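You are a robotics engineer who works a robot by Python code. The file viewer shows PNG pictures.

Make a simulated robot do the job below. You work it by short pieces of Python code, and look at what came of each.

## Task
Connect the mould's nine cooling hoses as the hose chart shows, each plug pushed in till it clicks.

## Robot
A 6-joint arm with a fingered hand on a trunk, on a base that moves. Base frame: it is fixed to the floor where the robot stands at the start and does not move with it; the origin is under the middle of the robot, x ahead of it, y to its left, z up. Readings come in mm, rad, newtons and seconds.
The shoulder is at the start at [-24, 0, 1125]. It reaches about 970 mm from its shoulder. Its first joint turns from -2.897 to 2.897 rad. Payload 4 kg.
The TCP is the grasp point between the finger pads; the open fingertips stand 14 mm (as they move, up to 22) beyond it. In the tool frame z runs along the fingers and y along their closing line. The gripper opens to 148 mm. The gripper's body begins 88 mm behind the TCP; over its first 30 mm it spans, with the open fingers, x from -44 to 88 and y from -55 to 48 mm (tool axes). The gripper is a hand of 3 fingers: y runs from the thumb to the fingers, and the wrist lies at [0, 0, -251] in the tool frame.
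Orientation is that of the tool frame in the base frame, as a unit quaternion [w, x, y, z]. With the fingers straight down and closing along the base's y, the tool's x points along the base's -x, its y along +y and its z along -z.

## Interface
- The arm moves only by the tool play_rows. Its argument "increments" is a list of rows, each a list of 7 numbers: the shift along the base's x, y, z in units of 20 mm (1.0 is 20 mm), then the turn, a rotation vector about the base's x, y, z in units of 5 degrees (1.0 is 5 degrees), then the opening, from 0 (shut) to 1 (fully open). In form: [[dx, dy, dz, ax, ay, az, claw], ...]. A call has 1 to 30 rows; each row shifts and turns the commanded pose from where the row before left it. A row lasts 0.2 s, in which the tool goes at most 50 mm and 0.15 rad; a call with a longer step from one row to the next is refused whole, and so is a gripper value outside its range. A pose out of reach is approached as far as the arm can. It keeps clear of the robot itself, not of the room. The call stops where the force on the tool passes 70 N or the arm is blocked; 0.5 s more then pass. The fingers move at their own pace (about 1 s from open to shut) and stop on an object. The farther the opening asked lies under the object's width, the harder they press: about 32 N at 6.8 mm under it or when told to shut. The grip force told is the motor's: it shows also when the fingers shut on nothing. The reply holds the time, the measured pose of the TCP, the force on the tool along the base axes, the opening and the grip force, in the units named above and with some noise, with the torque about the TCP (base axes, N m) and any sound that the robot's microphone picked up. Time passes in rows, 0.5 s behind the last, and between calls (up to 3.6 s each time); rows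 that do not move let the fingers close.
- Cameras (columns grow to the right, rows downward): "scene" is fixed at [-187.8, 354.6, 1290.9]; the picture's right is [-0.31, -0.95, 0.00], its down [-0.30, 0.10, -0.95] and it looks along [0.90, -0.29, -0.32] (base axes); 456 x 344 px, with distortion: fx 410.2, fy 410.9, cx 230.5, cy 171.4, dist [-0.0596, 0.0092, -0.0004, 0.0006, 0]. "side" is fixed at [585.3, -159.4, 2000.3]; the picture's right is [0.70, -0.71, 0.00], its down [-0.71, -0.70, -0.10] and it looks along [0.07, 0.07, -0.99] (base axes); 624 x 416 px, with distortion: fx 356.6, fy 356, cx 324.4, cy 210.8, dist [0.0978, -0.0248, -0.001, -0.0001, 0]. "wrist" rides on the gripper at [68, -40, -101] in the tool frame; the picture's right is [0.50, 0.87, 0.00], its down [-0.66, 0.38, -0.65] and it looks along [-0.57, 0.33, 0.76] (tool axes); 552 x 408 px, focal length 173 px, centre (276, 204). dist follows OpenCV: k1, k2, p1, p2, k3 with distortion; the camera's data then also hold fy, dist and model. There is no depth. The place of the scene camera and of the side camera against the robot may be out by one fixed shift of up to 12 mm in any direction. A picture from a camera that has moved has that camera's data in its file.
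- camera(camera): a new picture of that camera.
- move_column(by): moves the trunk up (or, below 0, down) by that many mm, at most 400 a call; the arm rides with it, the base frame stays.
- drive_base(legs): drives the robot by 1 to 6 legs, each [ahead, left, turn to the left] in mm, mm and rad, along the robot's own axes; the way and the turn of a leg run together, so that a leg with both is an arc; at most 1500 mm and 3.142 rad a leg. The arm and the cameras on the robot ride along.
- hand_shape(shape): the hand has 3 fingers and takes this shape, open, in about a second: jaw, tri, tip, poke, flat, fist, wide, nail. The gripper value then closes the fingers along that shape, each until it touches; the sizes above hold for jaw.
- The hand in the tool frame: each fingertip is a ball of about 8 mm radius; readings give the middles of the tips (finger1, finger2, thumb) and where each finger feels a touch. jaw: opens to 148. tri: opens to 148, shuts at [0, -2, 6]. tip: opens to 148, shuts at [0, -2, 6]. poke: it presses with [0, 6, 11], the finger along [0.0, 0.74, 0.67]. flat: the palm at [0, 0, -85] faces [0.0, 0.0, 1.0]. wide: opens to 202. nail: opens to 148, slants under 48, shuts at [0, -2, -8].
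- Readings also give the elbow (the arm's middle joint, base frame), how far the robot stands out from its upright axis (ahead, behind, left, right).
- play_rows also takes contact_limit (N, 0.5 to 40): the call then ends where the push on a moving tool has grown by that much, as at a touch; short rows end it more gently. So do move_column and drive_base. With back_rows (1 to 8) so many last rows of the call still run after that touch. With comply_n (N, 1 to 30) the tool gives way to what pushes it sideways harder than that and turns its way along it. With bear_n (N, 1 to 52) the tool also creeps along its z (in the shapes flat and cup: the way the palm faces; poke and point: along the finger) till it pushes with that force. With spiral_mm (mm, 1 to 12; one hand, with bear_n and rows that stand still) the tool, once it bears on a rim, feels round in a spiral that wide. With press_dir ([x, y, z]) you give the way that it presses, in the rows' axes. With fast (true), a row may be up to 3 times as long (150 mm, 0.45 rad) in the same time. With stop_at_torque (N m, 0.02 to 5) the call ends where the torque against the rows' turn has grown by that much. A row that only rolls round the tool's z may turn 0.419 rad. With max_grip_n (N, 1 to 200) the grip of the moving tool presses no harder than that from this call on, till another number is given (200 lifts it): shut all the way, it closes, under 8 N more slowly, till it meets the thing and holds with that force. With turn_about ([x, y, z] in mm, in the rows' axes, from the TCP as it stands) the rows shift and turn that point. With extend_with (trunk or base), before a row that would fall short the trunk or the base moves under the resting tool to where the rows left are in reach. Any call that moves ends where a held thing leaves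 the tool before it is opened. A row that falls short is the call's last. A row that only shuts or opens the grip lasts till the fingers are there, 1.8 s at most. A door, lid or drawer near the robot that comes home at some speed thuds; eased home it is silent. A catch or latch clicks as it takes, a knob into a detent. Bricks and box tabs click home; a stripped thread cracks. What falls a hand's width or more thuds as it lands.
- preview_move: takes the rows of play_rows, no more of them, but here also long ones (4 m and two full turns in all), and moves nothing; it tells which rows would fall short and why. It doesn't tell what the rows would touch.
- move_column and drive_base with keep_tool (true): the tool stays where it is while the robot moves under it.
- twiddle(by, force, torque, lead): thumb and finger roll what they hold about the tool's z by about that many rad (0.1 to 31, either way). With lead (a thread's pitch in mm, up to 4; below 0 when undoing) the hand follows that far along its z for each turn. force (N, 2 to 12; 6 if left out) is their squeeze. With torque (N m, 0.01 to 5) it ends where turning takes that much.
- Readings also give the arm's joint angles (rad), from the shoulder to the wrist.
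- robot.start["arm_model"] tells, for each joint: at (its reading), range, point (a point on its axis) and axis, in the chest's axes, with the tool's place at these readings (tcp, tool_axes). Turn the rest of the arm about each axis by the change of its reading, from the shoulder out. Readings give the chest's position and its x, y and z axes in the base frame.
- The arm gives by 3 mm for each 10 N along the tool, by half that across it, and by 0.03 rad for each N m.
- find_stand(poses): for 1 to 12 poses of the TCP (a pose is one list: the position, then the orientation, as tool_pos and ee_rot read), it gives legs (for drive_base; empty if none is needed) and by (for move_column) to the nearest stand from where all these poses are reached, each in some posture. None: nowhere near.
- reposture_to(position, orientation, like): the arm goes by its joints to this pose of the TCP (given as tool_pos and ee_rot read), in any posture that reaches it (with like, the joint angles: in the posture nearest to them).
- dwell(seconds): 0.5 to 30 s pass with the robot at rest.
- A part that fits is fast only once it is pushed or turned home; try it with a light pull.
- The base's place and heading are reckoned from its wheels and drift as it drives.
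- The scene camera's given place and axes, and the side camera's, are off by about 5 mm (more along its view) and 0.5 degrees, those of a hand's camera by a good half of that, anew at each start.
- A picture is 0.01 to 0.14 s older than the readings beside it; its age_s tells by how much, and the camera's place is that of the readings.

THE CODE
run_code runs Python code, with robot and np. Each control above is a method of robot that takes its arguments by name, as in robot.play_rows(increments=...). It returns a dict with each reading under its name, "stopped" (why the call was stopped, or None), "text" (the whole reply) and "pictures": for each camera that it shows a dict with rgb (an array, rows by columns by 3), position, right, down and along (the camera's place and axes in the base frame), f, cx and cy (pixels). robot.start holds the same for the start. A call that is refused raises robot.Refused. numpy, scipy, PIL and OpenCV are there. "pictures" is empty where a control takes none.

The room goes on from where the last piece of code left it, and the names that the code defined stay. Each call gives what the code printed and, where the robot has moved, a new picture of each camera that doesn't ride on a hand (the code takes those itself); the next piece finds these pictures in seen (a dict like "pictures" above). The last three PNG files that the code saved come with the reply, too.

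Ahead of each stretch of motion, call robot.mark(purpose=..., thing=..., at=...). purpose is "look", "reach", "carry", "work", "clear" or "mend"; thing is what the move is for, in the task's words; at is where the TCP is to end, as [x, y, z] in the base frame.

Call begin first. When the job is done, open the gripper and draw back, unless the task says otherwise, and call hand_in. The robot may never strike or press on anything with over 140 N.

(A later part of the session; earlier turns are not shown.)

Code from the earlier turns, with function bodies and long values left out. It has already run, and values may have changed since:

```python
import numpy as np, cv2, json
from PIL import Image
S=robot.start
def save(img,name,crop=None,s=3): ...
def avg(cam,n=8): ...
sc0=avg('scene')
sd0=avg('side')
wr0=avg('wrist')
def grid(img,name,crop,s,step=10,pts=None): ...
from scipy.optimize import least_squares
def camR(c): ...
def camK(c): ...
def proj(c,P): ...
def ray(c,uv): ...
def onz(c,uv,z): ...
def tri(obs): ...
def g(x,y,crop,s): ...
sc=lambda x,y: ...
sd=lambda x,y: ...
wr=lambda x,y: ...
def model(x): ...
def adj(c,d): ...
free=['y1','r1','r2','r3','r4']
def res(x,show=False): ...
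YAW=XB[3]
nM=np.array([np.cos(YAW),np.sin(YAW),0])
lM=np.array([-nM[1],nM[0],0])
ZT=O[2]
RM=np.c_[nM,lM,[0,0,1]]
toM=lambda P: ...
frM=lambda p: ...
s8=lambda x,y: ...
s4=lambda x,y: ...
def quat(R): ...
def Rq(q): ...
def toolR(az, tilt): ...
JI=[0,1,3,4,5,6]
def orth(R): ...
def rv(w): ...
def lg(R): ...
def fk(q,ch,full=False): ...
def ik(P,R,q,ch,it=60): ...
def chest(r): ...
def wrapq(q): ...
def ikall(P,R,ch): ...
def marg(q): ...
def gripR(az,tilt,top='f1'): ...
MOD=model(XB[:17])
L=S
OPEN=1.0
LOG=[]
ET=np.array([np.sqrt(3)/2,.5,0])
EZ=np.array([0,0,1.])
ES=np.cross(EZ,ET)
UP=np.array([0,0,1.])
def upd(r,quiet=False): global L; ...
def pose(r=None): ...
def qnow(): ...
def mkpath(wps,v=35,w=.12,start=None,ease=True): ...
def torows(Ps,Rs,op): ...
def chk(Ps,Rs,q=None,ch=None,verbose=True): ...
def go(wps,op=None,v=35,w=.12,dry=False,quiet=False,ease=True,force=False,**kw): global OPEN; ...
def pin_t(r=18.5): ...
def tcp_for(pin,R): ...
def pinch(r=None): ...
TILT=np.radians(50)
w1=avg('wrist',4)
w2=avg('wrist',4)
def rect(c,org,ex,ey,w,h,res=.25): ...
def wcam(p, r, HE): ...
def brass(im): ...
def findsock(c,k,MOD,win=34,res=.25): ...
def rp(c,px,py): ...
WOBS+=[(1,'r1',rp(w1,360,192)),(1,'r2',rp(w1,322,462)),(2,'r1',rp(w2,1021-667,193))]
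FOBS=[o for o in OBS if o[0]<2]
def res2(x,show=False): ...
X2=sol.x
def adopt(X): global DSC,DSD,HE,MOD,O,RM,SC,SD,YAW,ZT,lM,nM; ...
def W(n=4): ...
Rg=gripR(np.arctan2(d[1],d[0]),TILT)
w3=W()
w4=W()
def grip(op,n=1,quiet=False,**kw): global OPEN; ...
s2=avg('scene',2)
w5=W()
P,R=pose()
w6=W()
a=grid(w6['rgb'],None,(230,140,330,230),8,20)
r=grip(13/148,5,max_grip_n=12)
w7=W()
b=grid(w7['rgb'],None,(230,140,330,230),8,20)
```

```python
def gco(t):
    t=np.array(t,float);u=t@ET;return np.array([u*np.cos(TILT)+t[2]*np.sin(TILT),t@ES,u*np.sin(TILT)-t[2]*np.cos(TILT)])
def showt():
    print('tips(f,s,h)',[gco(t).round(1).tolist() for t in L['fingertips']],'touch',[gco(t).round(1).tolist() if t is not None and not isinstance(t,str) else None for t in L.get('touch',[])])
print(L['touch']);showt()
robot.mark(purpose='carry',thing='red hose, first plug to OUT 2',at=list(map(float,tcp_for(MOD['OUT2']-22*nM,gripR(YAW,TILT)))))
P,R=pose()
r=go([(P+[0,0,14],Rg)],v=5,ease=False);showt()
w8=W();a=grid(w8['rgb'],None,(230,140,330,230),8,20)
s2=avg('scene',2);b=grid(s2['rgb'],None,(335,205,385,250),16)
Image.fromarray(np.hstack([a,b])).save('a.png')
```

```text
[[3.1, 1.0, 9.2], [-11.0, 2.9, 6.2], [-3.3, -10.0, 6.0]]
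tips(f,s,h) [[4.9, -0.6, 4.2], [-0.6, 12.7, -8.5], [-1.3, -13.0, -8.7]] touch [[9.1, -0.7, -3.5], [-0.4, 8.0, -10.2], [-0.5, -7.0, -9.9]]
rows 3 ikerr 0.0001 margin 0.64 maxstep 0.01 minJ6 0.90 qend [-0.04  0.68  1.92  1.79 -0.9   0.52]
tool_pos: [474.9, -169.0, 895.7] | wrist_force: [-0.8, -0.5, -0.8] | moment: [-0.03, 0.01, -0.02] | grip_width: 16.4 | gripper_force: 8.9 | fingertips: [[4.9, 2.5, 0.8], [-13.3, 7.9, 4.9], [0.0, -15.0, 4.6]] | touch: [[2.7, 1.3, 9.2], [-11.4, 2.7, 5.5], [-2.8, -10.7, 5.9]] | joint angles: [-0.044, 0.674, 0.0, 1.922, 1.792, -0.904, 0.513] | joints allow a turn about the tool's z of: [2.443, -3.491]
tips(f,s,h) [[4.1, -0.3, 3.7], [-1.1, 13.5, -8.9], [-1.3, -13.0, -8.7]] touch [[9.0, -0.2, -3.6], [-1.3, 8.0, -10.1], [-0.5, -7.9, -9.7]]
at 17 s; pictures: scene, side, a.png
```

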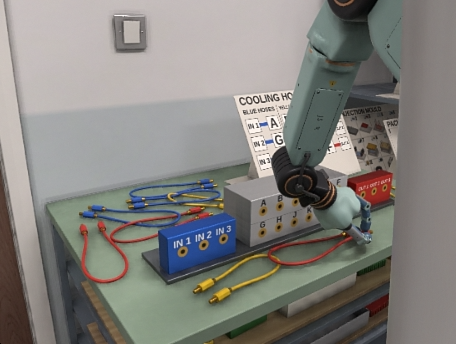

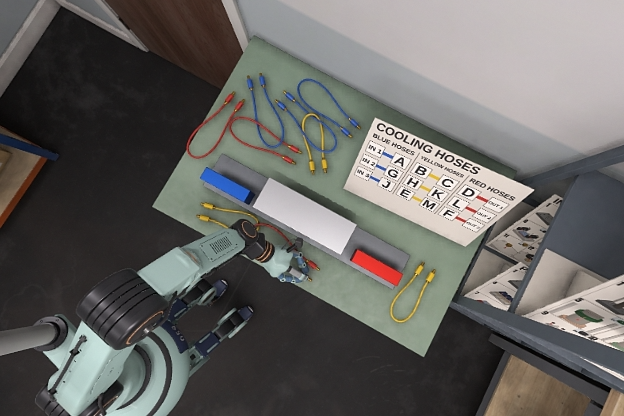

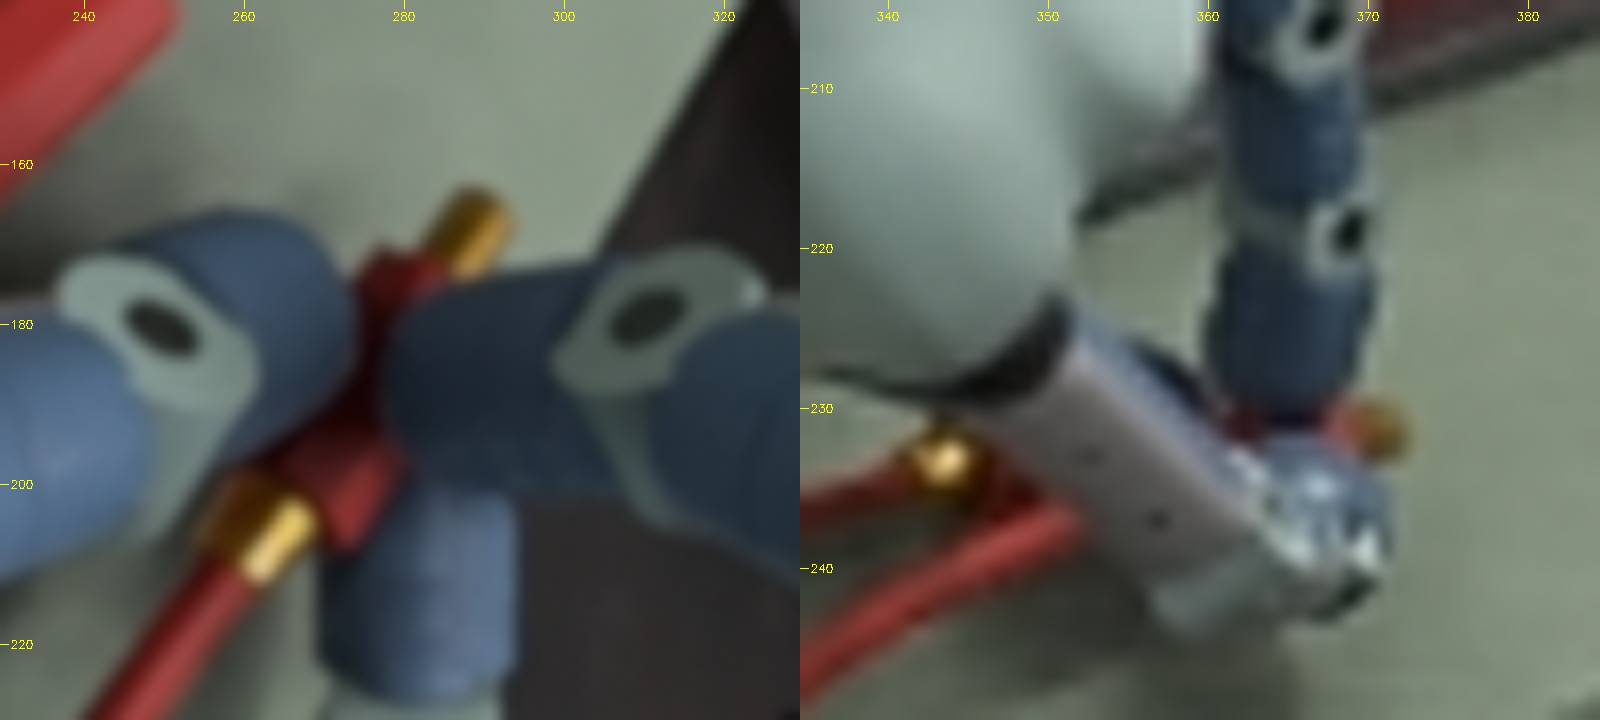

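```python
ps=[robot.camera(camera='wrist') for i in range(5)]
print(ps[0]['text'],ps[0]['taken'])
P,R=pose()
for p in ps:
    v=p['pictures']['wrist'];print(v['position'],(v['position']-P)@R,np.round(camR(v)@R,4)[2],v['age_s'])
ZT2=860.7
cc=frM([-68,-87,0]);cc[2]=ZT2+8
d1=np.cos(np.radians(-97))*nM+np.sin(np.radians(-97))*lM;s1=np.cross(d1,UP)
ims=[rect(c,cc,d1,s1,80,30,.05) for c in(wcam(w2,L,HE),w3,w4)]
for im in ims:
    for x in range(0,1600,100):cv2.line(im,(x,0),(x,15),(255,255,0),1);cv2.putText(im,str((x-800)//20),(x,30),0,.5,(255,255,0))
Image.fromarray(cv2.resize(np.vstack(ims),None,fx=.8,fy=.8)).save('a.png')
print([ (c['position']-cc)@np.c_[d1,s1,UP] for c in(wcam(w2,L,HE),w3,w4)])
```

```text
taken 
[ 534.9 -107.8  991.6] [  70.1   -39.41 -100.37] [-0.57  0.33  0.76] 0.035
[ 534.9 -107.8  991.6] [  70.1   -39.41 -100.37] [-0.57  0.33  0.76] 0.035
[ 534.9 -107.8  991.6] [  70.1   -39.41 -100.37] [-0.57  0.33  0.76] 0.035
[ 534.9 -107.8  991.6] [  70.1   -39.41 -100.37] [-0.57  0.33  0.76] 0.035
[ 534.9 -107.8  991.6] [  70.1   -39.41 -100.37] [-0.57  0.33  0.76] 0.035
[array([-75.25, -25.6 , 164.16]), array([-60.1 , -28.99, 128.85]), array([-59.39, -28.98, 107.95])]
at 17 s; pictures: a.png
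```

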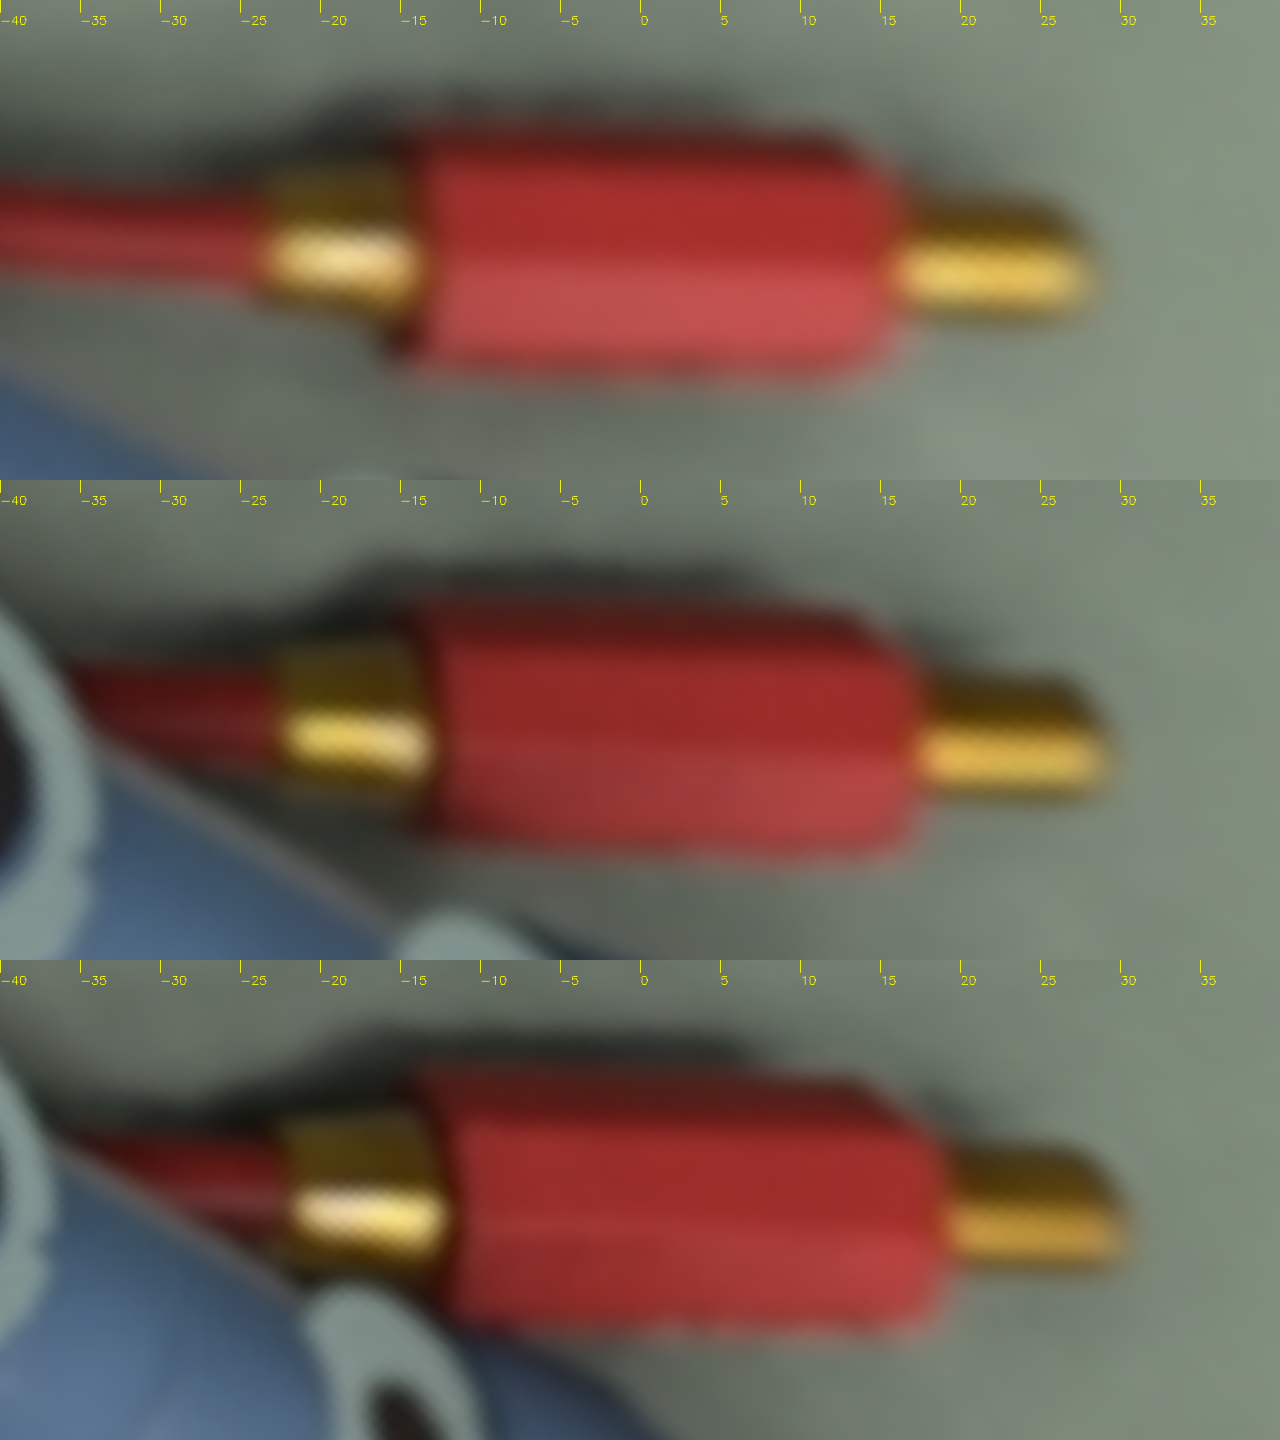

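```python
for i,l in enumerate(LOG):print(i,l['time'],l['tool_pos'],l['ee_rot'],l['robot x, y, heading'],l['chest position'],(fk(np.array(l['joint angles'])[JI],chest(l))[0]-l['tool_pos']))
def rawpos(c): return c['position']-camR(c).T@HE[:3]
for nm,c,i in(('w3',w3,2),('w4',w4,3),('w5',w5,5),('w6',w6,7),('w7',w7,8),('w8',w8,9)):
    P,R=pose(LOG[i]);print(nm,(rawpos(c)-P)@R,rawpos(c)-P-R@np.array([68,-40,-101]))
for nm,c,r in(('w0',wr0,S),('w1',w1,LOG[0]),('w2',w2,LOG[1])):
    P,R=pose(r);print(nm,c['position']-P-R@np.array([68,-40,-101]))
```

```text
0 3.6 [467.1, -133.7, 1011.5] [0.348, 0.821, -0.381, 0.244] [-1.9, -1.9, 0.003] [-54.1, -0.1, 1129.9] [ 0.59 -1.34  0.73]
1 5.6 [472.5, -157.1, 938.2] [0.343, 0.823, -0.381, 0.244] [-1.9, -1.9, 0.003] [-54.2, -0.1, 1129.9] [0.49 1.03 0.34]
2 7.0 [476.2, -168.5, 902.2] [0.346, 0.82, -0.389, 0.237] [-1.9, -1.9, 0.003] [-54.2, -0.1, 1129.9] [ 0.47 -0.02  1.15]
3 9.1 [475.6, -169.2, 881.9] [0.348, 0.819, -0.388, 0.241] [-1.9, -1.9, 0.003] [-54.2, -0.1, 1129.9] [ 0.18 -0.37 -0.26]
4 10.2 [475.6, -169.3, 881.8] [0.348, 0.818, -0.389, 0.24] [-1.9, -1.9, 0.003] [-54.2, -0.1, 1129.9] [ 0.75 -0.17  0.08]
5 10.8 [475.6, -170.0, 884.2] [0.349, 0.818, -0.388, 0.241] [-1.9, -1.9, 0.003] [-54.7, -0.1, 1130.0] [ 0.92  0.21 -0.08]
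6 13.0 [475.7, -170.0, 884.2] [0.349, 0.818, -0.389, 0.24] [-1.9, -1.9, 0.003] [-54.2, -0.1, 1129.9] [ 0.36 -0.07  0.36]
7 14.2 [475.4, -169.5, 879.7] [0.348, 0.818, -0.388, 0.241] [-1.9, -1.9, 0.003] [-54.3, -0.1, 1129.9] [1.69 0.65 1.21]
8 16.0 [475.7, -169.7, 880.0] [0.348, 0.818, -0.388, 0.241] [-1.9, -1.9, 0.003] [-54.1, -0.1, 1129.9] [-0.15  0.74  0.13]
9 17.1 [474.9, -169.0, 895.7] [0.348, 0.818, -0.388, 0.241] [-1.9, -1.9, 0.003] [-54.1, -0.1, 1129.9] [ 1.43 -0.26  0.01]
w3 [  69.84  -38.76 -100.74] [ 0.12 -1.63  1.51]
w4 [ 70.74 -39.58 -99.63] [ 1.44 -2.51  1.1 ]
w5 [  69.83  -39.64 -100.55] [ 0.83 -1.36  1.07]
w6 [  70.79  -39.59 -101.48] [ 1.23 -1.13  2.32]
w7 [  70.47  -38.63 -101.86] [ 0.23 -1.13  2.72]
w8 [  70.1   -39.41 -100.37] [ 0.83 -1.73  1.22]
w0 [ 0.8 -1.2  1.2]
w1 [ 0.41 -2.7   1.83]
w2 [ 0.13 -0.12  0.56]
at 17 s; pictures: none, as the robot has not moved
```

```python
RC0=orth(np.array([[0.5,0.866,0],[-0.6557,0.3786,-0.6533],[-0.5658,0.3267,0.7571]])).T;PC0=np.array([68,-40,-101.])
def mkcam(rgb,P,R,he=None):
    he=HE if he is None else he
    Rc=R@RC0@rv(he[3:]);return dict(rgb=rgb,position=P+R@(PC0+RC0@he[:3]),right=Rc[:,0],down=Rc[:,1],along=Rc[:,2],f=173.1,cx=275.5,cy=203.5,P=P,R=R)
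def W(n=4):
    P,R=pose();return mkcam(avg('wrist',n)['rgb'],P,R)
VP=[pose(S),pose(LOG[0]),pose(LOG[1]),pose(LOG[2]),pose(LOG[3])]
VIEWS=[wr0,w1,w2,w3,w4]
for vi in(3,4):
    for k in 'KLM':
        o=findsock(VIEWS[vi],k,MOD,36);print(vi,k,o)
        if o and o[2]>.15:WOBS.append((vi,k,o[0]))
WOBS=[o for o in WOBS if not(o[1] in('r1','r2') and o[0]>0)]
def rp2(c,x,y): return proj(c,cc+d1*x+s1*y)[0]
WOBS+=[(2,'r1',rp2(wcam(w2,L,HE),-0.5,0.6)),(3,'r1',rp2(w3,0.7,0.5)),(4,'r1',rp2(w4,1.2,0.3))]
SYM=[([-71,41,6],280.0),([33.8,-19.5,-8],283.0),([29.4,-17,-38],286.7),([-18.8,10.85,6],281.2)]
def res3(x,show=False):
    M=model(x[:17]); sh=x[35:38]
    for i,k in enumerate(free):M[k]=np.r_[x[38+2*i:40+2*i],x[2]+8]
    cs=[adj(sc0,x[17:23]+np.r_[sh,0,0,0]),adj(sd0,x[23:29]+np.r_[sh,0,0,0])]
    pv=x[48:].reshape(-1,6)
    ws=[adj(mkcam(None,P,R,x[29:35]),pv[i]) for i,(P,R) in enumerate(VP)]
    r=[]
    for ci,k,uv in FOBS:
        e=proj(cs[ci],M[k])[0]-uv; r+=list(e/0.35)
    for vi,k,uv in WOBS:
        e=proj(ws[vi],M[k])[0]-uv; r+=list(e/0.5)
        if show and np.abs(e).max()>.7:print(vi,k,e)
    c=mkcam(None,np.zeros(3),np.eye(3),x[29:35])
    for p,u in SYM:
        e=proj(c,p)[0,0]-u;r.append(e/.6)
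        if show:print('sym',e)
    r.append((x[2]-860.7)/.7)
    r+=list(x[17:20]/4)+list(x[20:23]/.007)+list(x[23:26]/4)+list(x[26:29]/.007)+list(x[29:32]/2.5)+list(x[32:35]/.005)+list(sh/6)
    r+=list((pv/np.array([.5,.5,.5,.002,.002,.002])).ravel())
    return np.array(r)
X0=np.r_[X2[:48],np.zeros(6*len(VP))]
sol=least_squares(res3,X0,loss='soft_l1',x_scale='jac');X3=sol.x;res3(X3,True);adopt(X3);print(X3[48:].reshape(-1,6)*[1,1,1,57,57,57])
# plug model
def perp(d):
    a=np.cross(UP,d) if abs(d[2])<.95 else np.cross([1.,0,0],d);a=a/np.linalg.norm(a);return a,np.cross(d,a)
TH=np.arange(16)*np.pi/8
def ring(c0,d,x,r):
    a,b=perp(d);return c0+d*x+r*(np.outer(np.cos(TH),a)+np.outer(np.sin(TH),b))
PARTS={'nose':[(14.3,3.9),(27,3.9),(28.5,2.6)],'body':[(-14.3,8.1),(14.3,8.1)],'ferr':[(-14.3,5.4),(-24,4.5)],'hose':[(-24,3.2),(-32,3.2)]}
def hulls(c,c0,d):
    return {k:cv2.convexHull(proj(c,np.vstack([ring(c0,d,x,r) for x,r in v])).astype(np.float32))[:,0] for k,v in PARTS.items()}
def overlay(c,plugs,crop=None,s=8,pts=None):
    if crop is None:
        u,v=proj(c,plugs[0][0])[0];crop=(max(0,int(u)-45),max(0,int(v)-45),max(0,int(u)-45)+90,max(0,int(v)-45)+90)
    im=grid(c['rgb'],None,crop,s,20,pts)
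    for c0,d in plugs:
        for k,h in hulls(c,c0,d).items():
            if k!='hose':cv2.polylines(im,[np.int32((h-crop[:2]+.5)*s)],True,(255,255,255),1,cv2.LINE_AA)
    return im
def sv(name,*ims):
    h=max(i.shape[0] for i in ims);Image.fromarray(np.hstack([np.pad(i,((0,h-i.shape[0]),(0,4),(0,0))) for i in ims])).save(name)
c4=mkcam(w4['rgb'],*pose(LOG[3]));c8=mkcam(w8['rgb'],*pose(LOG[9]))
r1=np.r_[X3[40:42],ZT+8]
P,R=pose();Fd=R@(ET*np.cos(TILT)+EZ*np.sin(TILT));Sd=R@ES;Hd=R@(ET*np.sin(TILT)-EZ*np.cos(TILT))
sv('a.png',overlay(c4,[(r1,d1)]),overlay(c8,[(P+Fd*7+Hd*-11.4,Fd)]))
```

```text
3 K None
3 L (array([102.12,  37.2 ]), array([-0.12,  1.12]), 0.32535767555236816)
3 M None
4 K None
4 L None
4 M None
0 mBL [-0.9  0.4]
sym -0.04598343401130478
sym 1.1151420955876574
sym -0.665348469261346
sym -0.03998323648283986
{'ox': 559.766, 'oy': -65.853, 'zt': 860.666, 'yaw': 0.28, 'W': 290.236, 'D': 97.471, 'H': 112.288, 'p': 45.429, 'z1': 33.494, 'z2': 82.944, 'mo': 256.555, 'mp': 45.243, 'mz': 47.337, 'mW': 150.352, 'mD': 37.747, 'mH': 82.542, 'mn': 0.334}
HE [-3.92 -0.07  0.04] [-0.09 -0.1  -0.1 ] sc [-0.18 -1.03 -3.04] [-0.42  0.15 -0.33] sd [-2.43 -0.61  1.63] [0.09 0.03 0.16]
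[[ 0.01  0.   -0.01 -0.   -0.02 -0.  ]
 [ 0.12 -0.21  0.08 -0.02 -0.03  0.02]
 [ 0.1   0.61 -0.22  0.08  0.01  0.  ]
 [-0.44 -0.05  0.09 -0.01  0.04 -0.01]
 [ 0.13 -0.15  0.06 -0.02 -0.01  0.01]]
at 17 s; pictures: a.png
```

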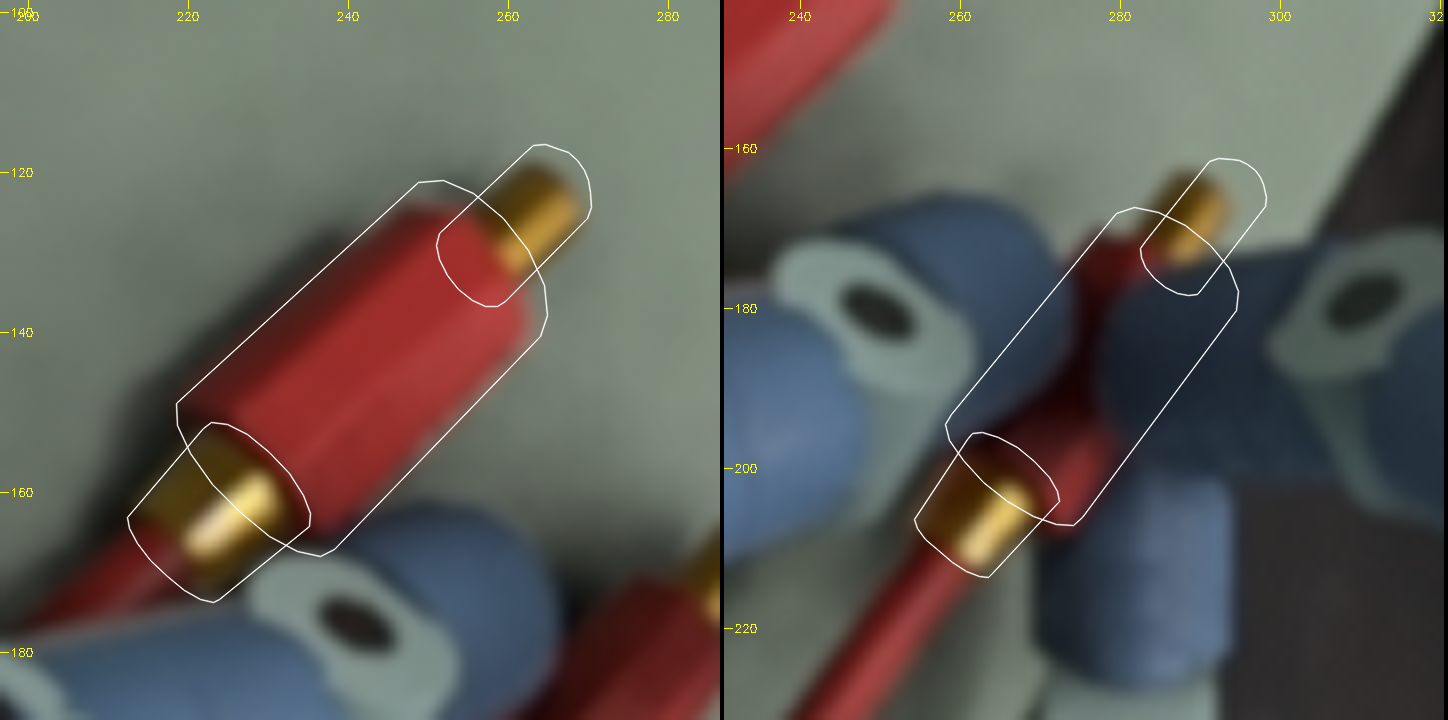

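```python
def setdims(R=7.6,Lb=13.5,Ln=27,rn=3.8,Lf=23):
    global PARTS,TIPX
    PARTS={'nose':[(Lb,rn),(Ln-1.2,rn),(Ln,rn-1.2)],'body':[(-Lb,R),(Lb,R)],'ferr':[(-Lb,5.2),(-Lf,4.4)],'hose':[(-Lf,3.1),(-Lf-7,3.1)]};TIPX=Ln
def classes(rgb,col):
    f=rgb.astype(np.float32);s=f.sum(2)+12;r,g_,b=[f[...,i]/s for i in range(3)]
    cl=lambda x,a,c:np.clip((x-a)/(c-a),0,1)
    warm=cl(r-b,.05,.24)
    if col=='R':
        red=cl(r-g_,.0,.26);yel=cl(g_-b,.07,.19)*cl(r-g_,-.04,.02)
        return [yel,red*(1-yel)]
    if col=='Y':return [warm]
    return [warm,cl(b-r,.2,.38)]
def rend(c,c0,d,box,col,ss=4):
    x0,y0,x1,y1=box;H=hulls(c,c0,d);lab=np.zeros(((y1-y0)*ss,(x1-x0)*ss),np.uint8)
    order=['nose','body','ferr','hose'] if (c0-c['position'])@d>0 else ['hose','ferr','body','nose']
    for k in order:
        cv2.fillConvexPoly(lab,np.int32(((H[k]-[x0,y0]+.5)*ss-.5)*16),{'nose':1,'ferr':1,'body':2,'hose':2}[k],cv2.LINE_8,4)
    ms=[lab>0] if col=='Y' else [lab==1,lab==2]
    return [cv2.GaussianBlur(cv2.resize(m.astype(np.float32),(x1-x0,y1-y0),interpolation=cv2.INTER_AREA),(0,0),.9) for m in ms]
def fitplug(c,par,x0,col,sig,steps,mask=None,extra=None,pad=7):
    x=np.array(x0,float);sig=np.array(sig,float);steps=np.array(steps,float);x0=np.array(x0,float)
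    for outer in range(3):
        c0,d=par(x);pts=np.vstack(list(hulls(c,c0,d).values()))
        h,w=c['rgb'].shape[:2]
        box=(max(0,int(pts[:,0].min())-pad),max(0,int(pts[:,1].min())-pad),min(w,int(pts[:,0].max())+pad+1),min(h,int(pts[:,1].max())+pad+1))
        obs=classes(c['rgb'][box[1]:box[3],box[0]:box[2]],col)
        m=np.clip(sum(rend(c,c0,d,box,col)),0,1);wt=cv2.dilate((m>.3).astype(np.uint8),cv2.getStructuringElement(2,(2*pad-3,2*pad-3))).astype(np.float32)
        Y,X=np.mgrid[box[1]:box[3],box[0]:box[2]];e0,e1=proj(c,[c0-d*27,c0-d*17]);ax=(e1-e0)/np.linalg.norm(e1-e0)
        wt*=((X-e0[0])*ax[0]+(Y-e0[1])*ax[1])>0
        if mask is not None:wt*=mask[box[1]:box[3],box[0]:box[2]]
        def f(x,bl):
            c0,d=par(x);rs=[]
            for a,b in zip(rend(c,c0,d,box,col),obs):
                e=(a-b)*wt
                rs.append((cv2.GaussianBlur(e,(0,0),bl) if bl else e).ravel()/.5)
            return np.concatenate(rs+[(x-x0)/sig]+([extra(x)] if extra else []))
        bl=[2,0,0][outer]
        for it in range(7):
            r0=f(x,bl);J=np.array([(f(x+np.eye(len(x))[i]*steps[i],bl)-f(x-np.eye(len(x))[i]*steps[i],bl))/(2*steps[i]) for i in range(len(x))]).T
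            dx=-np.linalg.lstsq(J,r0,rcond=None)[0];x=x+dx*(1.2 if it<4 else 1)
            if np.abs(dx/steps).max()<.08:break
    return x,float((r0**2).sum()*.25/max(1,(m*wt).sum()))
def dirv(az,el=0): return np.array([np.cos(az)*np.cos(el),np.sin(az)*np.cos(el),np.sin(el)])
def pardim(x):
    setdims(*x[3:]);return np.array([x[0],x[1],ZT+7.5]),dirv(x[2])
c3=mkcam(w3['rgb'],*pose(LOG[2]));c2=mkcam(w2['rgb'],*pose(LOG[1]));ims=[]
for c in(c2,c3,c4):
    x,e=fitplug(c,pardim,[r1[0],r1[1],np.arctan2(d1[1],d1[0]),7.6,13.5,27,3.8,23],'R',[5,5,.2,2,2,2,2,2],[.3,.3,.015,.3,.3,.3,.3,.3]);print(x,np.degrees(x[2]-YAW),e)
    ims.append(overlay(c,[pardim(x)],s=6))
sv('a.png',*ims)
```

```text
[ 517.46 -167.61   -1.44    7.7    13.84   27.58    3.19   22.09] -98.54468015876513 0.03299909985622347
[ 518.28 -166.22   -1.44    7.6    13.69   27.43    3.3    22.47] -98.59576798419013 0.02135769501458692
[ 517.63 -166.44   -1.44    7.83   13.71   27.53    3.27   22.64] -98.42592977585275 0.03466036458578832
at 17 s; pictures: a.png
```

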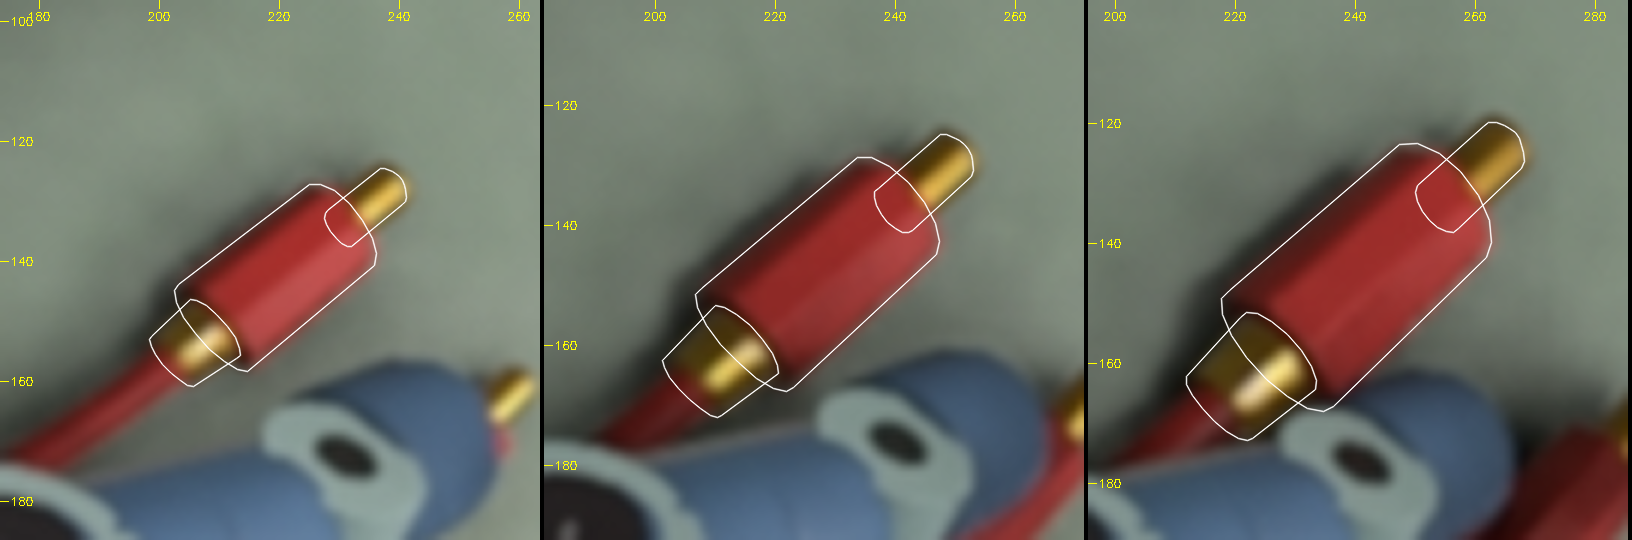

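```python
setdims(7.7,13.7,27.5,3.4,22.5);RP=7.6
FM=np.ones((408,552),np.float32)
for poly in([(0,290),(100,255),(170,225),(240,208),(300,220),(345,265),(360,320),(345,385),(290,425),(225,475),(150,535),(0,585)],[(382,350),(405,305),(470,275),(620,255),(800,240),(800,540),(620,495),(480,490),(410,465),(385,410)]):
    cv2.fillPoly(FM,[np.int32(np.round(np.array(poly)/8+[229.5,139.5]))],0)
FM=cv2.erode(FM,np.ones((3,3),np.uint8))
GF=ET*np.cos(TILT)+EZ*np.sin(TILT);GS=ES.copy();GH=ET*np.sin(TILT)-EZ*np.cos(TILT)
print('handed',np.cross(GF,GS)@GH)
def parh(x):  # plug centre (f,s,h) and yaw,pitch in the tool frame
    return GF*x[0]+GS*x[1]+GH*x[2], GF*np.cos(x[3])*np.cos(x[4])+GS*np.sin(x[3])*np.cos(x[4])+GH*np.sin(x[4])
def inhand(rgb,col,x0=(5.5,0,-11.2,0,0),usetouch=True,sp=.02):
    c=mkcam(rgb,np.zeros(3),np.eye(3));T_=L.get('touch') if usetouch else None
    ok=T_ is not None and all(isinstance(t,(list,tuple,np.ndarray)) for t in T_)
    def ex(x):
        if not ok:return np.zeros(1)
        t=[gco(t) for t in T_];m=(t[1]+t[2])/2
        return np.array([(x[1]+(m[0]-x[0])*x[3]-m[1])/.4,(x[2]+(t[0][0]-x[0])*x[4]+RP-t[0][2])/.5])
    x,e=fitplug(c,parh,x0,col,[5,2,2,.12,sp],[.3,.3,.3,.015,.015],FM,ex)
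    c0,d=parh(x);print('in hand f,s,h',x[:3],'yaw,pitch deg',np.degrees(x[3:]),'err %.3f'%e,'tip',gco(c0+TIPX*d))
    return c0,d,overlay(c,[(c0,d)],(235,145,325,235),7)
hc,hd,im=inhand(w8['rgb'],'R')
def insR(d,roll=0):
    # tool orientation that lays the held plug's axis on the socket's axis
    R=gripR(YAW,TILT);v=R@d;ax=np.cross(v,nM);R=rv(ax/max(1e-9,np.linalg.norm(ax))*np.arcsin(min(1,np.linalg.norm(ax))))@R
    return rv(nM*roll)@R
def inspose(k,gap,roll=0):
    R=insR(hd,roll);return MOD[k]-gap*nM-R@(hc+TIPX*hd),R
Pi,Ri=inspose('OUT2',14)
P,R=pose()
mid=(tcp_for(frM([-95,-170,45]),gripR(YAW-np.radians(50),TILT)),gripR(YAW-np.radians(50),TILT))
go([mid,(Pi-10*nM,Ri),(Pi,Ri)],dry=True)
sv('a.png',im)
```

```text
handed -1.0
in hand f,s,h [  4.15  -0.06 -12.14] yaw,pitch deg [-1.15 -2.28] err 0.067 tip [ 31.63  -0.61 -13.23]
rows 16 ikerr 0.0001 margin 0.41 maxstep 0.30 minJ6 0.54 qend [ 0.73  0.82  1.56 -1.56 -0.79  1.93]
at 17 s; pictures: a.png
```

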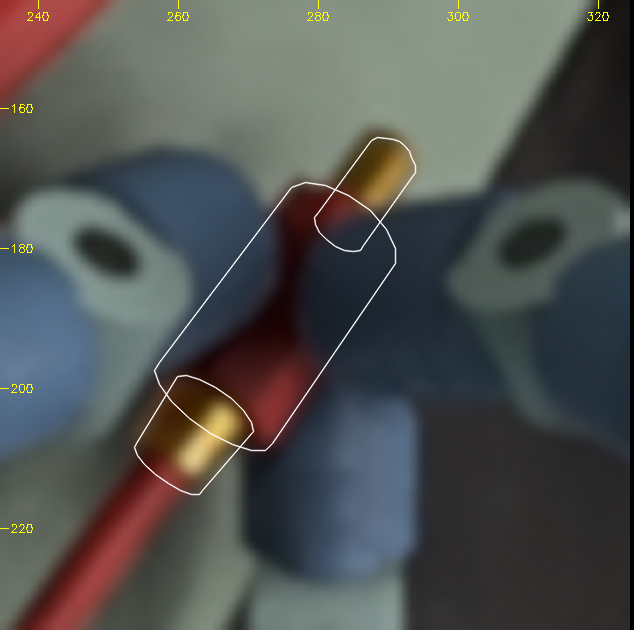

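```python
def fit_table(c,c0,az,col,z=None,mask=None,sig=(6,6,.25)):
    z=ZT+RP if z is None else z
    par=lambda x:(np.array([x[0],x[1],z]),dirv(x[2]))
    x,e=fitplug(c,par,[c0[0],c0[1],az],col,sig,[.3,.3,.015],mask)
    return par(x)[0],x[2],e
P7,R7=pose(LOG[8]);c7=mkcam(w7['rgb'],P7,R7);v=R7@hd
c0,az,e=fit_table(c7,P7+R7@hc,np.arctan2(v[1],v[0]),'R',mask=FM)
hc7=R7.T@(c0-P7);hd7=R7.T@dirv(az);print('table fit',gco(hc7),gco(hd7),gco(hc7+TIPX*hd7),e)
hc=(hc+hc7)/2;hd=hd+hd7;hd/=np.linalg.norm(hd)
Pi,Ri=inspose('OUT2',14)
r=go([mid,(Pi-10*nM,Ri),(Pi,Ri)],v=25,w=.1);showt()
w9=W();P,R=pose();print('tip in M',toM(P+R@(hc+TIPX*hd)),'sock',toM(MOD['OUT2']))
for k in('OUT1','OUT2','OUT3'):print(k,findsock(w9,k,MOD))
_,_,im=inhand(w9['rgb'],'R')
sv('a.png',overlay(w9,[(P+R@hc,R@hd)],(190,80,370,240),6,proj(w9,[MOD[k] for k in('OUT1','OUT2','OUT3')])),im)
```

```text
table fit [  4.54   0.22 -11.74] [ 1.   -0.07 -0.  ] [ 31.97  -1.68 -11.8 ] 0.06065502234960891
rows 19 ikerr 0.0001 margin 0.41 maxstep 0.25 minJ6 0.53 qend [ 0.72  0.81  1.57 -1.56 -0.76  1.95]
tool_pos: [589.0, -325.0, 918.7] | wrist_force: [1.0, 0.2, 0.7] | moment: [0.01, -0.03, 0.02] | grip_width: 15.7 | gripper_force: 11.5 | fingertips: [[5.2, 2.8, 1.3], [-13.2, 6.2, 5.0], [0.0, -15.0, 4.6]] | touch: [[2.2, 1.6, 10.4], [-10.9, 2.8, 4.7], [-3.9, -10.6, 6.0]] | joint angles: [0.714, 0.81, 0.0, 1.571, -1.552, -0.749, 1.948] | joints allow a turn about the tool's z of: [1.047, -4.887]
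tips(f,s,h) [[4.8, -0.2, 3.7], [-1.5, 12.0, -9.6], [-1.3, -13.0, -8.7]] touch [[9.7, 0.3, -4.6], [-1.6, 7.9, -9.2], [-1.0, -7.2, -10.5]]
tip in M [ -11.46 -257.72   46.19] sock [   0.33 -256.56   47.34]
OUT1 (array([269.86, 103.82]), array([1.38, 0.62]), 0.12810219824314117)
OUT2 (array([298.88, 154.44]), array([0.62, 0.88]), 0.1082996055483818)
OUT3 (array([302.71, 185.08]), array([  5.62, -16.88]), 0.006321026012301445)
in hand f,s,h [  4.42  -0.8  -13.57] yaw,pitch deg [0.29 2.1 ] err 0.451 tip [ 31.91  -0.66 -12.56]
at 21 s; pictures: scene, side, a.png
```

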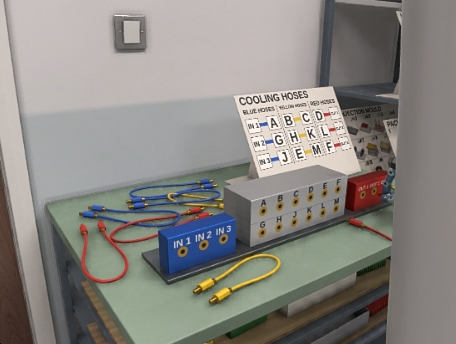

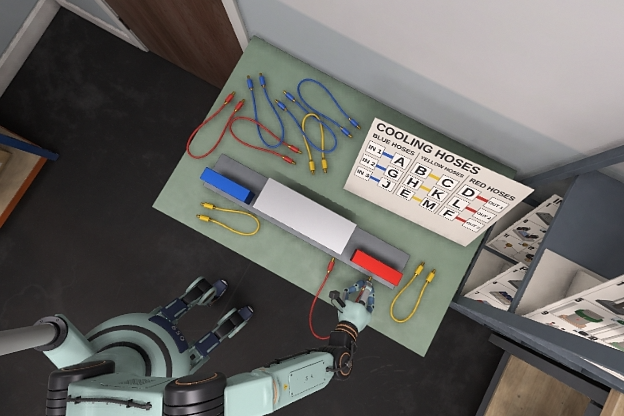

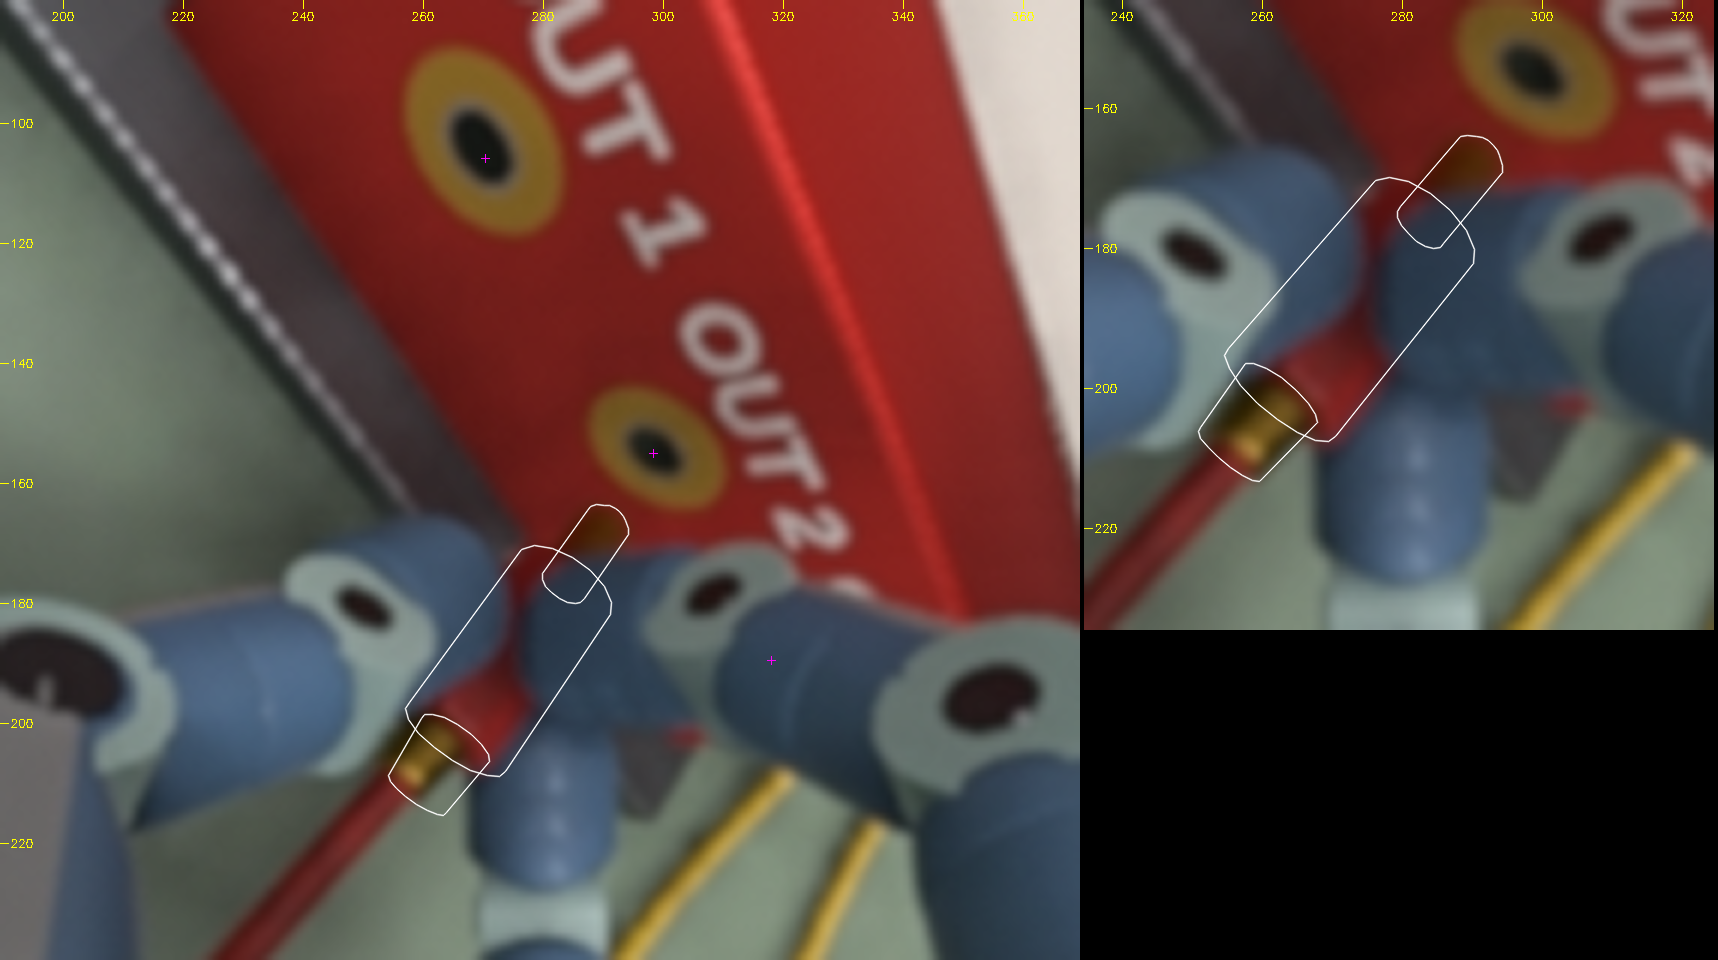

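```python
hc,hd,_=inhand(w9['rgb'],'R')
MOD['OUT2']=MOD['OUT2']+.7*lM+.8*UP
def tipM(k=None):
    P,R=pose();t=toM(P+R@(hc+TIPX*hd));return t if k is None else t-toM(MOD[k])
def FM_(): return np.array(L.get('mean force',L['wrist_force']))@RM
Pi,Ri=inspose('OUT2',4);Pe,_=inspose('OUT2',-16)
robot.mark(purpose='work',thing='red hose, plug into OUT 2',at=list(map(float,Pe)))
r=go([(Pi,Ri),(Pe,Ri)],v=3.5,w=.03,ease=False,contact_limit=7);showt()
print('tip',tipM('OUT2'),'F',FM_())
w10=W();P,R=pose()
sv('a.png',overlay(w10,[(P+R@hc,R@hd)],(220,120,340,230),8,proj(w10,[MOD['OUT2']])))
```

```text
in hand f,s,h [  4.42  -0.8  -13.57] yaw,pitch deg [0.29 2.1 ] err 0.451 tip [ 31.91  -0.66 -12.56]
rows 9 ikerr 0.0001 margin 0.85 maxstep 0.06 minJ6 0.73 qend [ 0.67  0.84  1.44 -1.74 -0.73  2.15]
tool_pos: [598.5, -321.9, 922.8] | wrist_force: [-0.5, -0.4, 0.4] | moment: [0.0, -0.01, 0.01] | grip_width: 12.6 | gripper_force: 0.0 | fingertips: [[11.3, 7.8, 5.6], [-13.0, 6.2, 6.0], [-0.2, -13.4, 5.9]] | joint angles: [0.702, 0.824, 0.0, 1.475, -1.742, -0.756, 2.115] | joints allow a turn about the tool's z of: [0.873, -5.061] | stopped in row 6: the held thing left the tool; the commanded pose is now the measured one
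STOPPED stopped in row 6: the held thing left the tool; the commanded pose is now the measured one
tips(f,s,h) [[13.1, 1.1, 6.9], [-0.6, 11.9, -10.1], [0.1, -11.5, -9.1]] touch []
tip [-2.48  0.13  0.26] F [-0.59 -0.25  0.4 ]
at 23 s; pictures: scene, side, a.png
```

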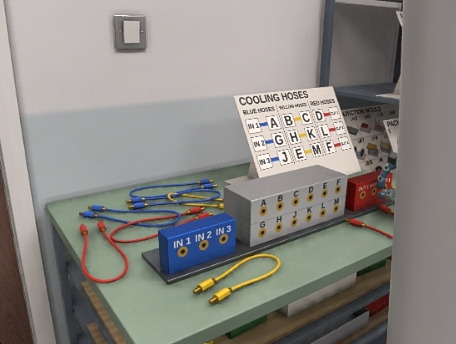

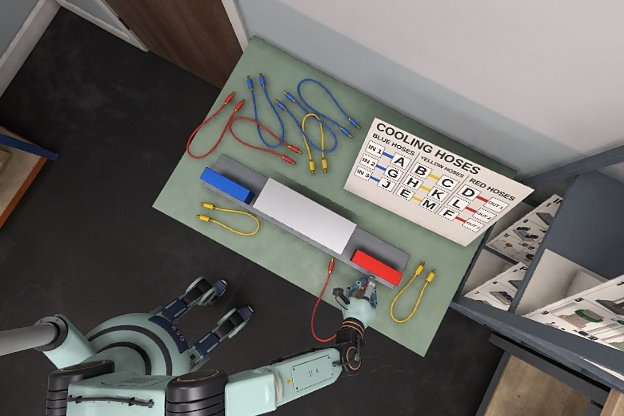

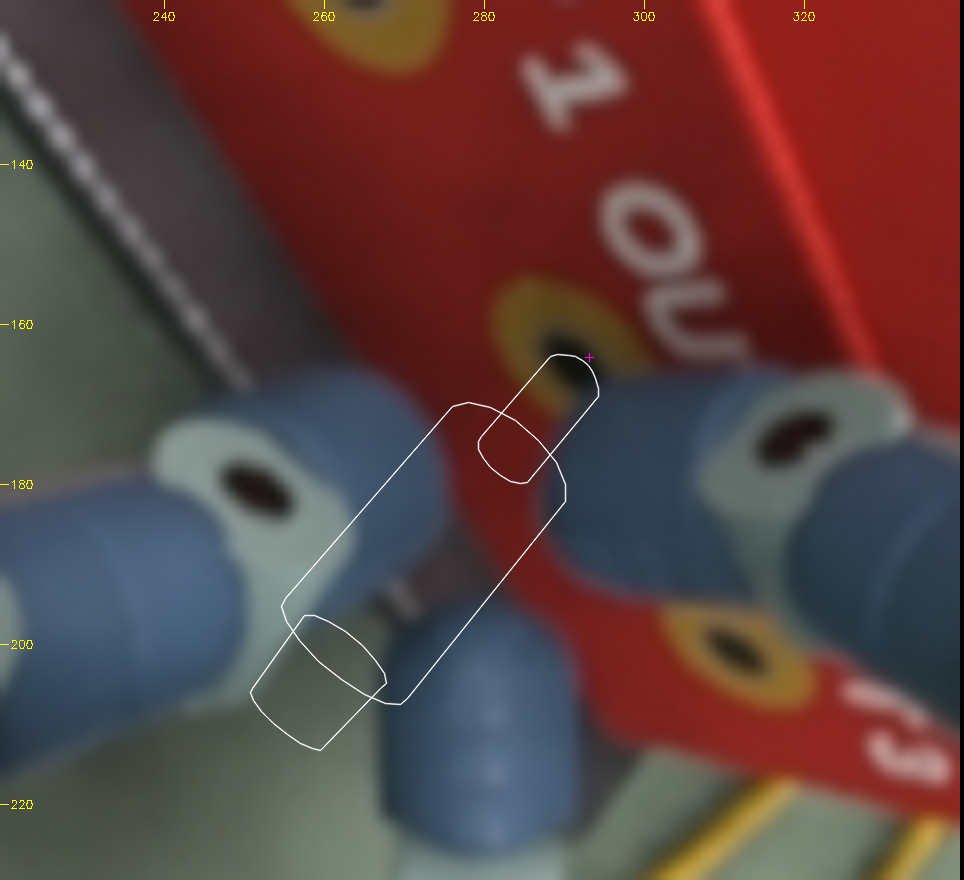

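```python
s1=avg('side',2)
sv('a.png',grid(w10['rgb'],None,(0,0,552,408),2,20),grid(s1['rgb'],None,(290,230,410,360),6))
# finger joint places from the caps seen in the hand camera
c=mkcam(None,np.zeros(3),np.eye(3))
def cap(uv,er,off):
    et=np.cross(EZ,er);et*=np.sign(et@c['position']);v=ray(c,uv);t=(off-c['position']@et)/(v@et);p=c['position']+t*v;return round(p@er,1),round(p[2],1)
for off in(8,10):
  print('f1 closed',cap((308.3,178.7),ET,off),cap((354.7,195.7),ET,off),'th',cap((250.3,181),np.array([0,-1.,0]),off),cap((198,194),np.array([0,-1.,0]),off))
  print('f1 open28',cap((331.2,168.2),ET,off),cap((378,190.8),ET,off),' open',cap((414,138.9),ET,off),cap((431.5,185.3),ET,off))
```

```text
f1 closed (np.float64(23.3), np.float64(-7.0)) (np.float64(42.4), np.float64(-36.5)) th (np.float64(27.7), np.float64(-13.0)) (np.float64(49.8), np.float64(-40.2))
f1 open28 (np.float64(38.3), np.float64(-6.9)) (np.float64(51.8), np.float64(-38.9))  open (np.float64(79.3), np.float64(-13.9)) (np.float64(68.0), np.float64(-46.3))
f1 closed (np.float64(23.7), np.float64(-10.0)) (np.float64(42.2), np.float64(-38.6)) th (np.float64(28.2), np.float64(-16.1)) (np.float64(49.5), np.float64(-42.3))
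f1 open28 (np.float64(38.2), np.float64(-9.9)) (np.float64(51.3), np.float64(-40.9))  open (np.float64(77.9), np.float64(-16.7)) (np.float64(67.0), np.float64(-48.0))
at 23 s; pictures: a.png
```

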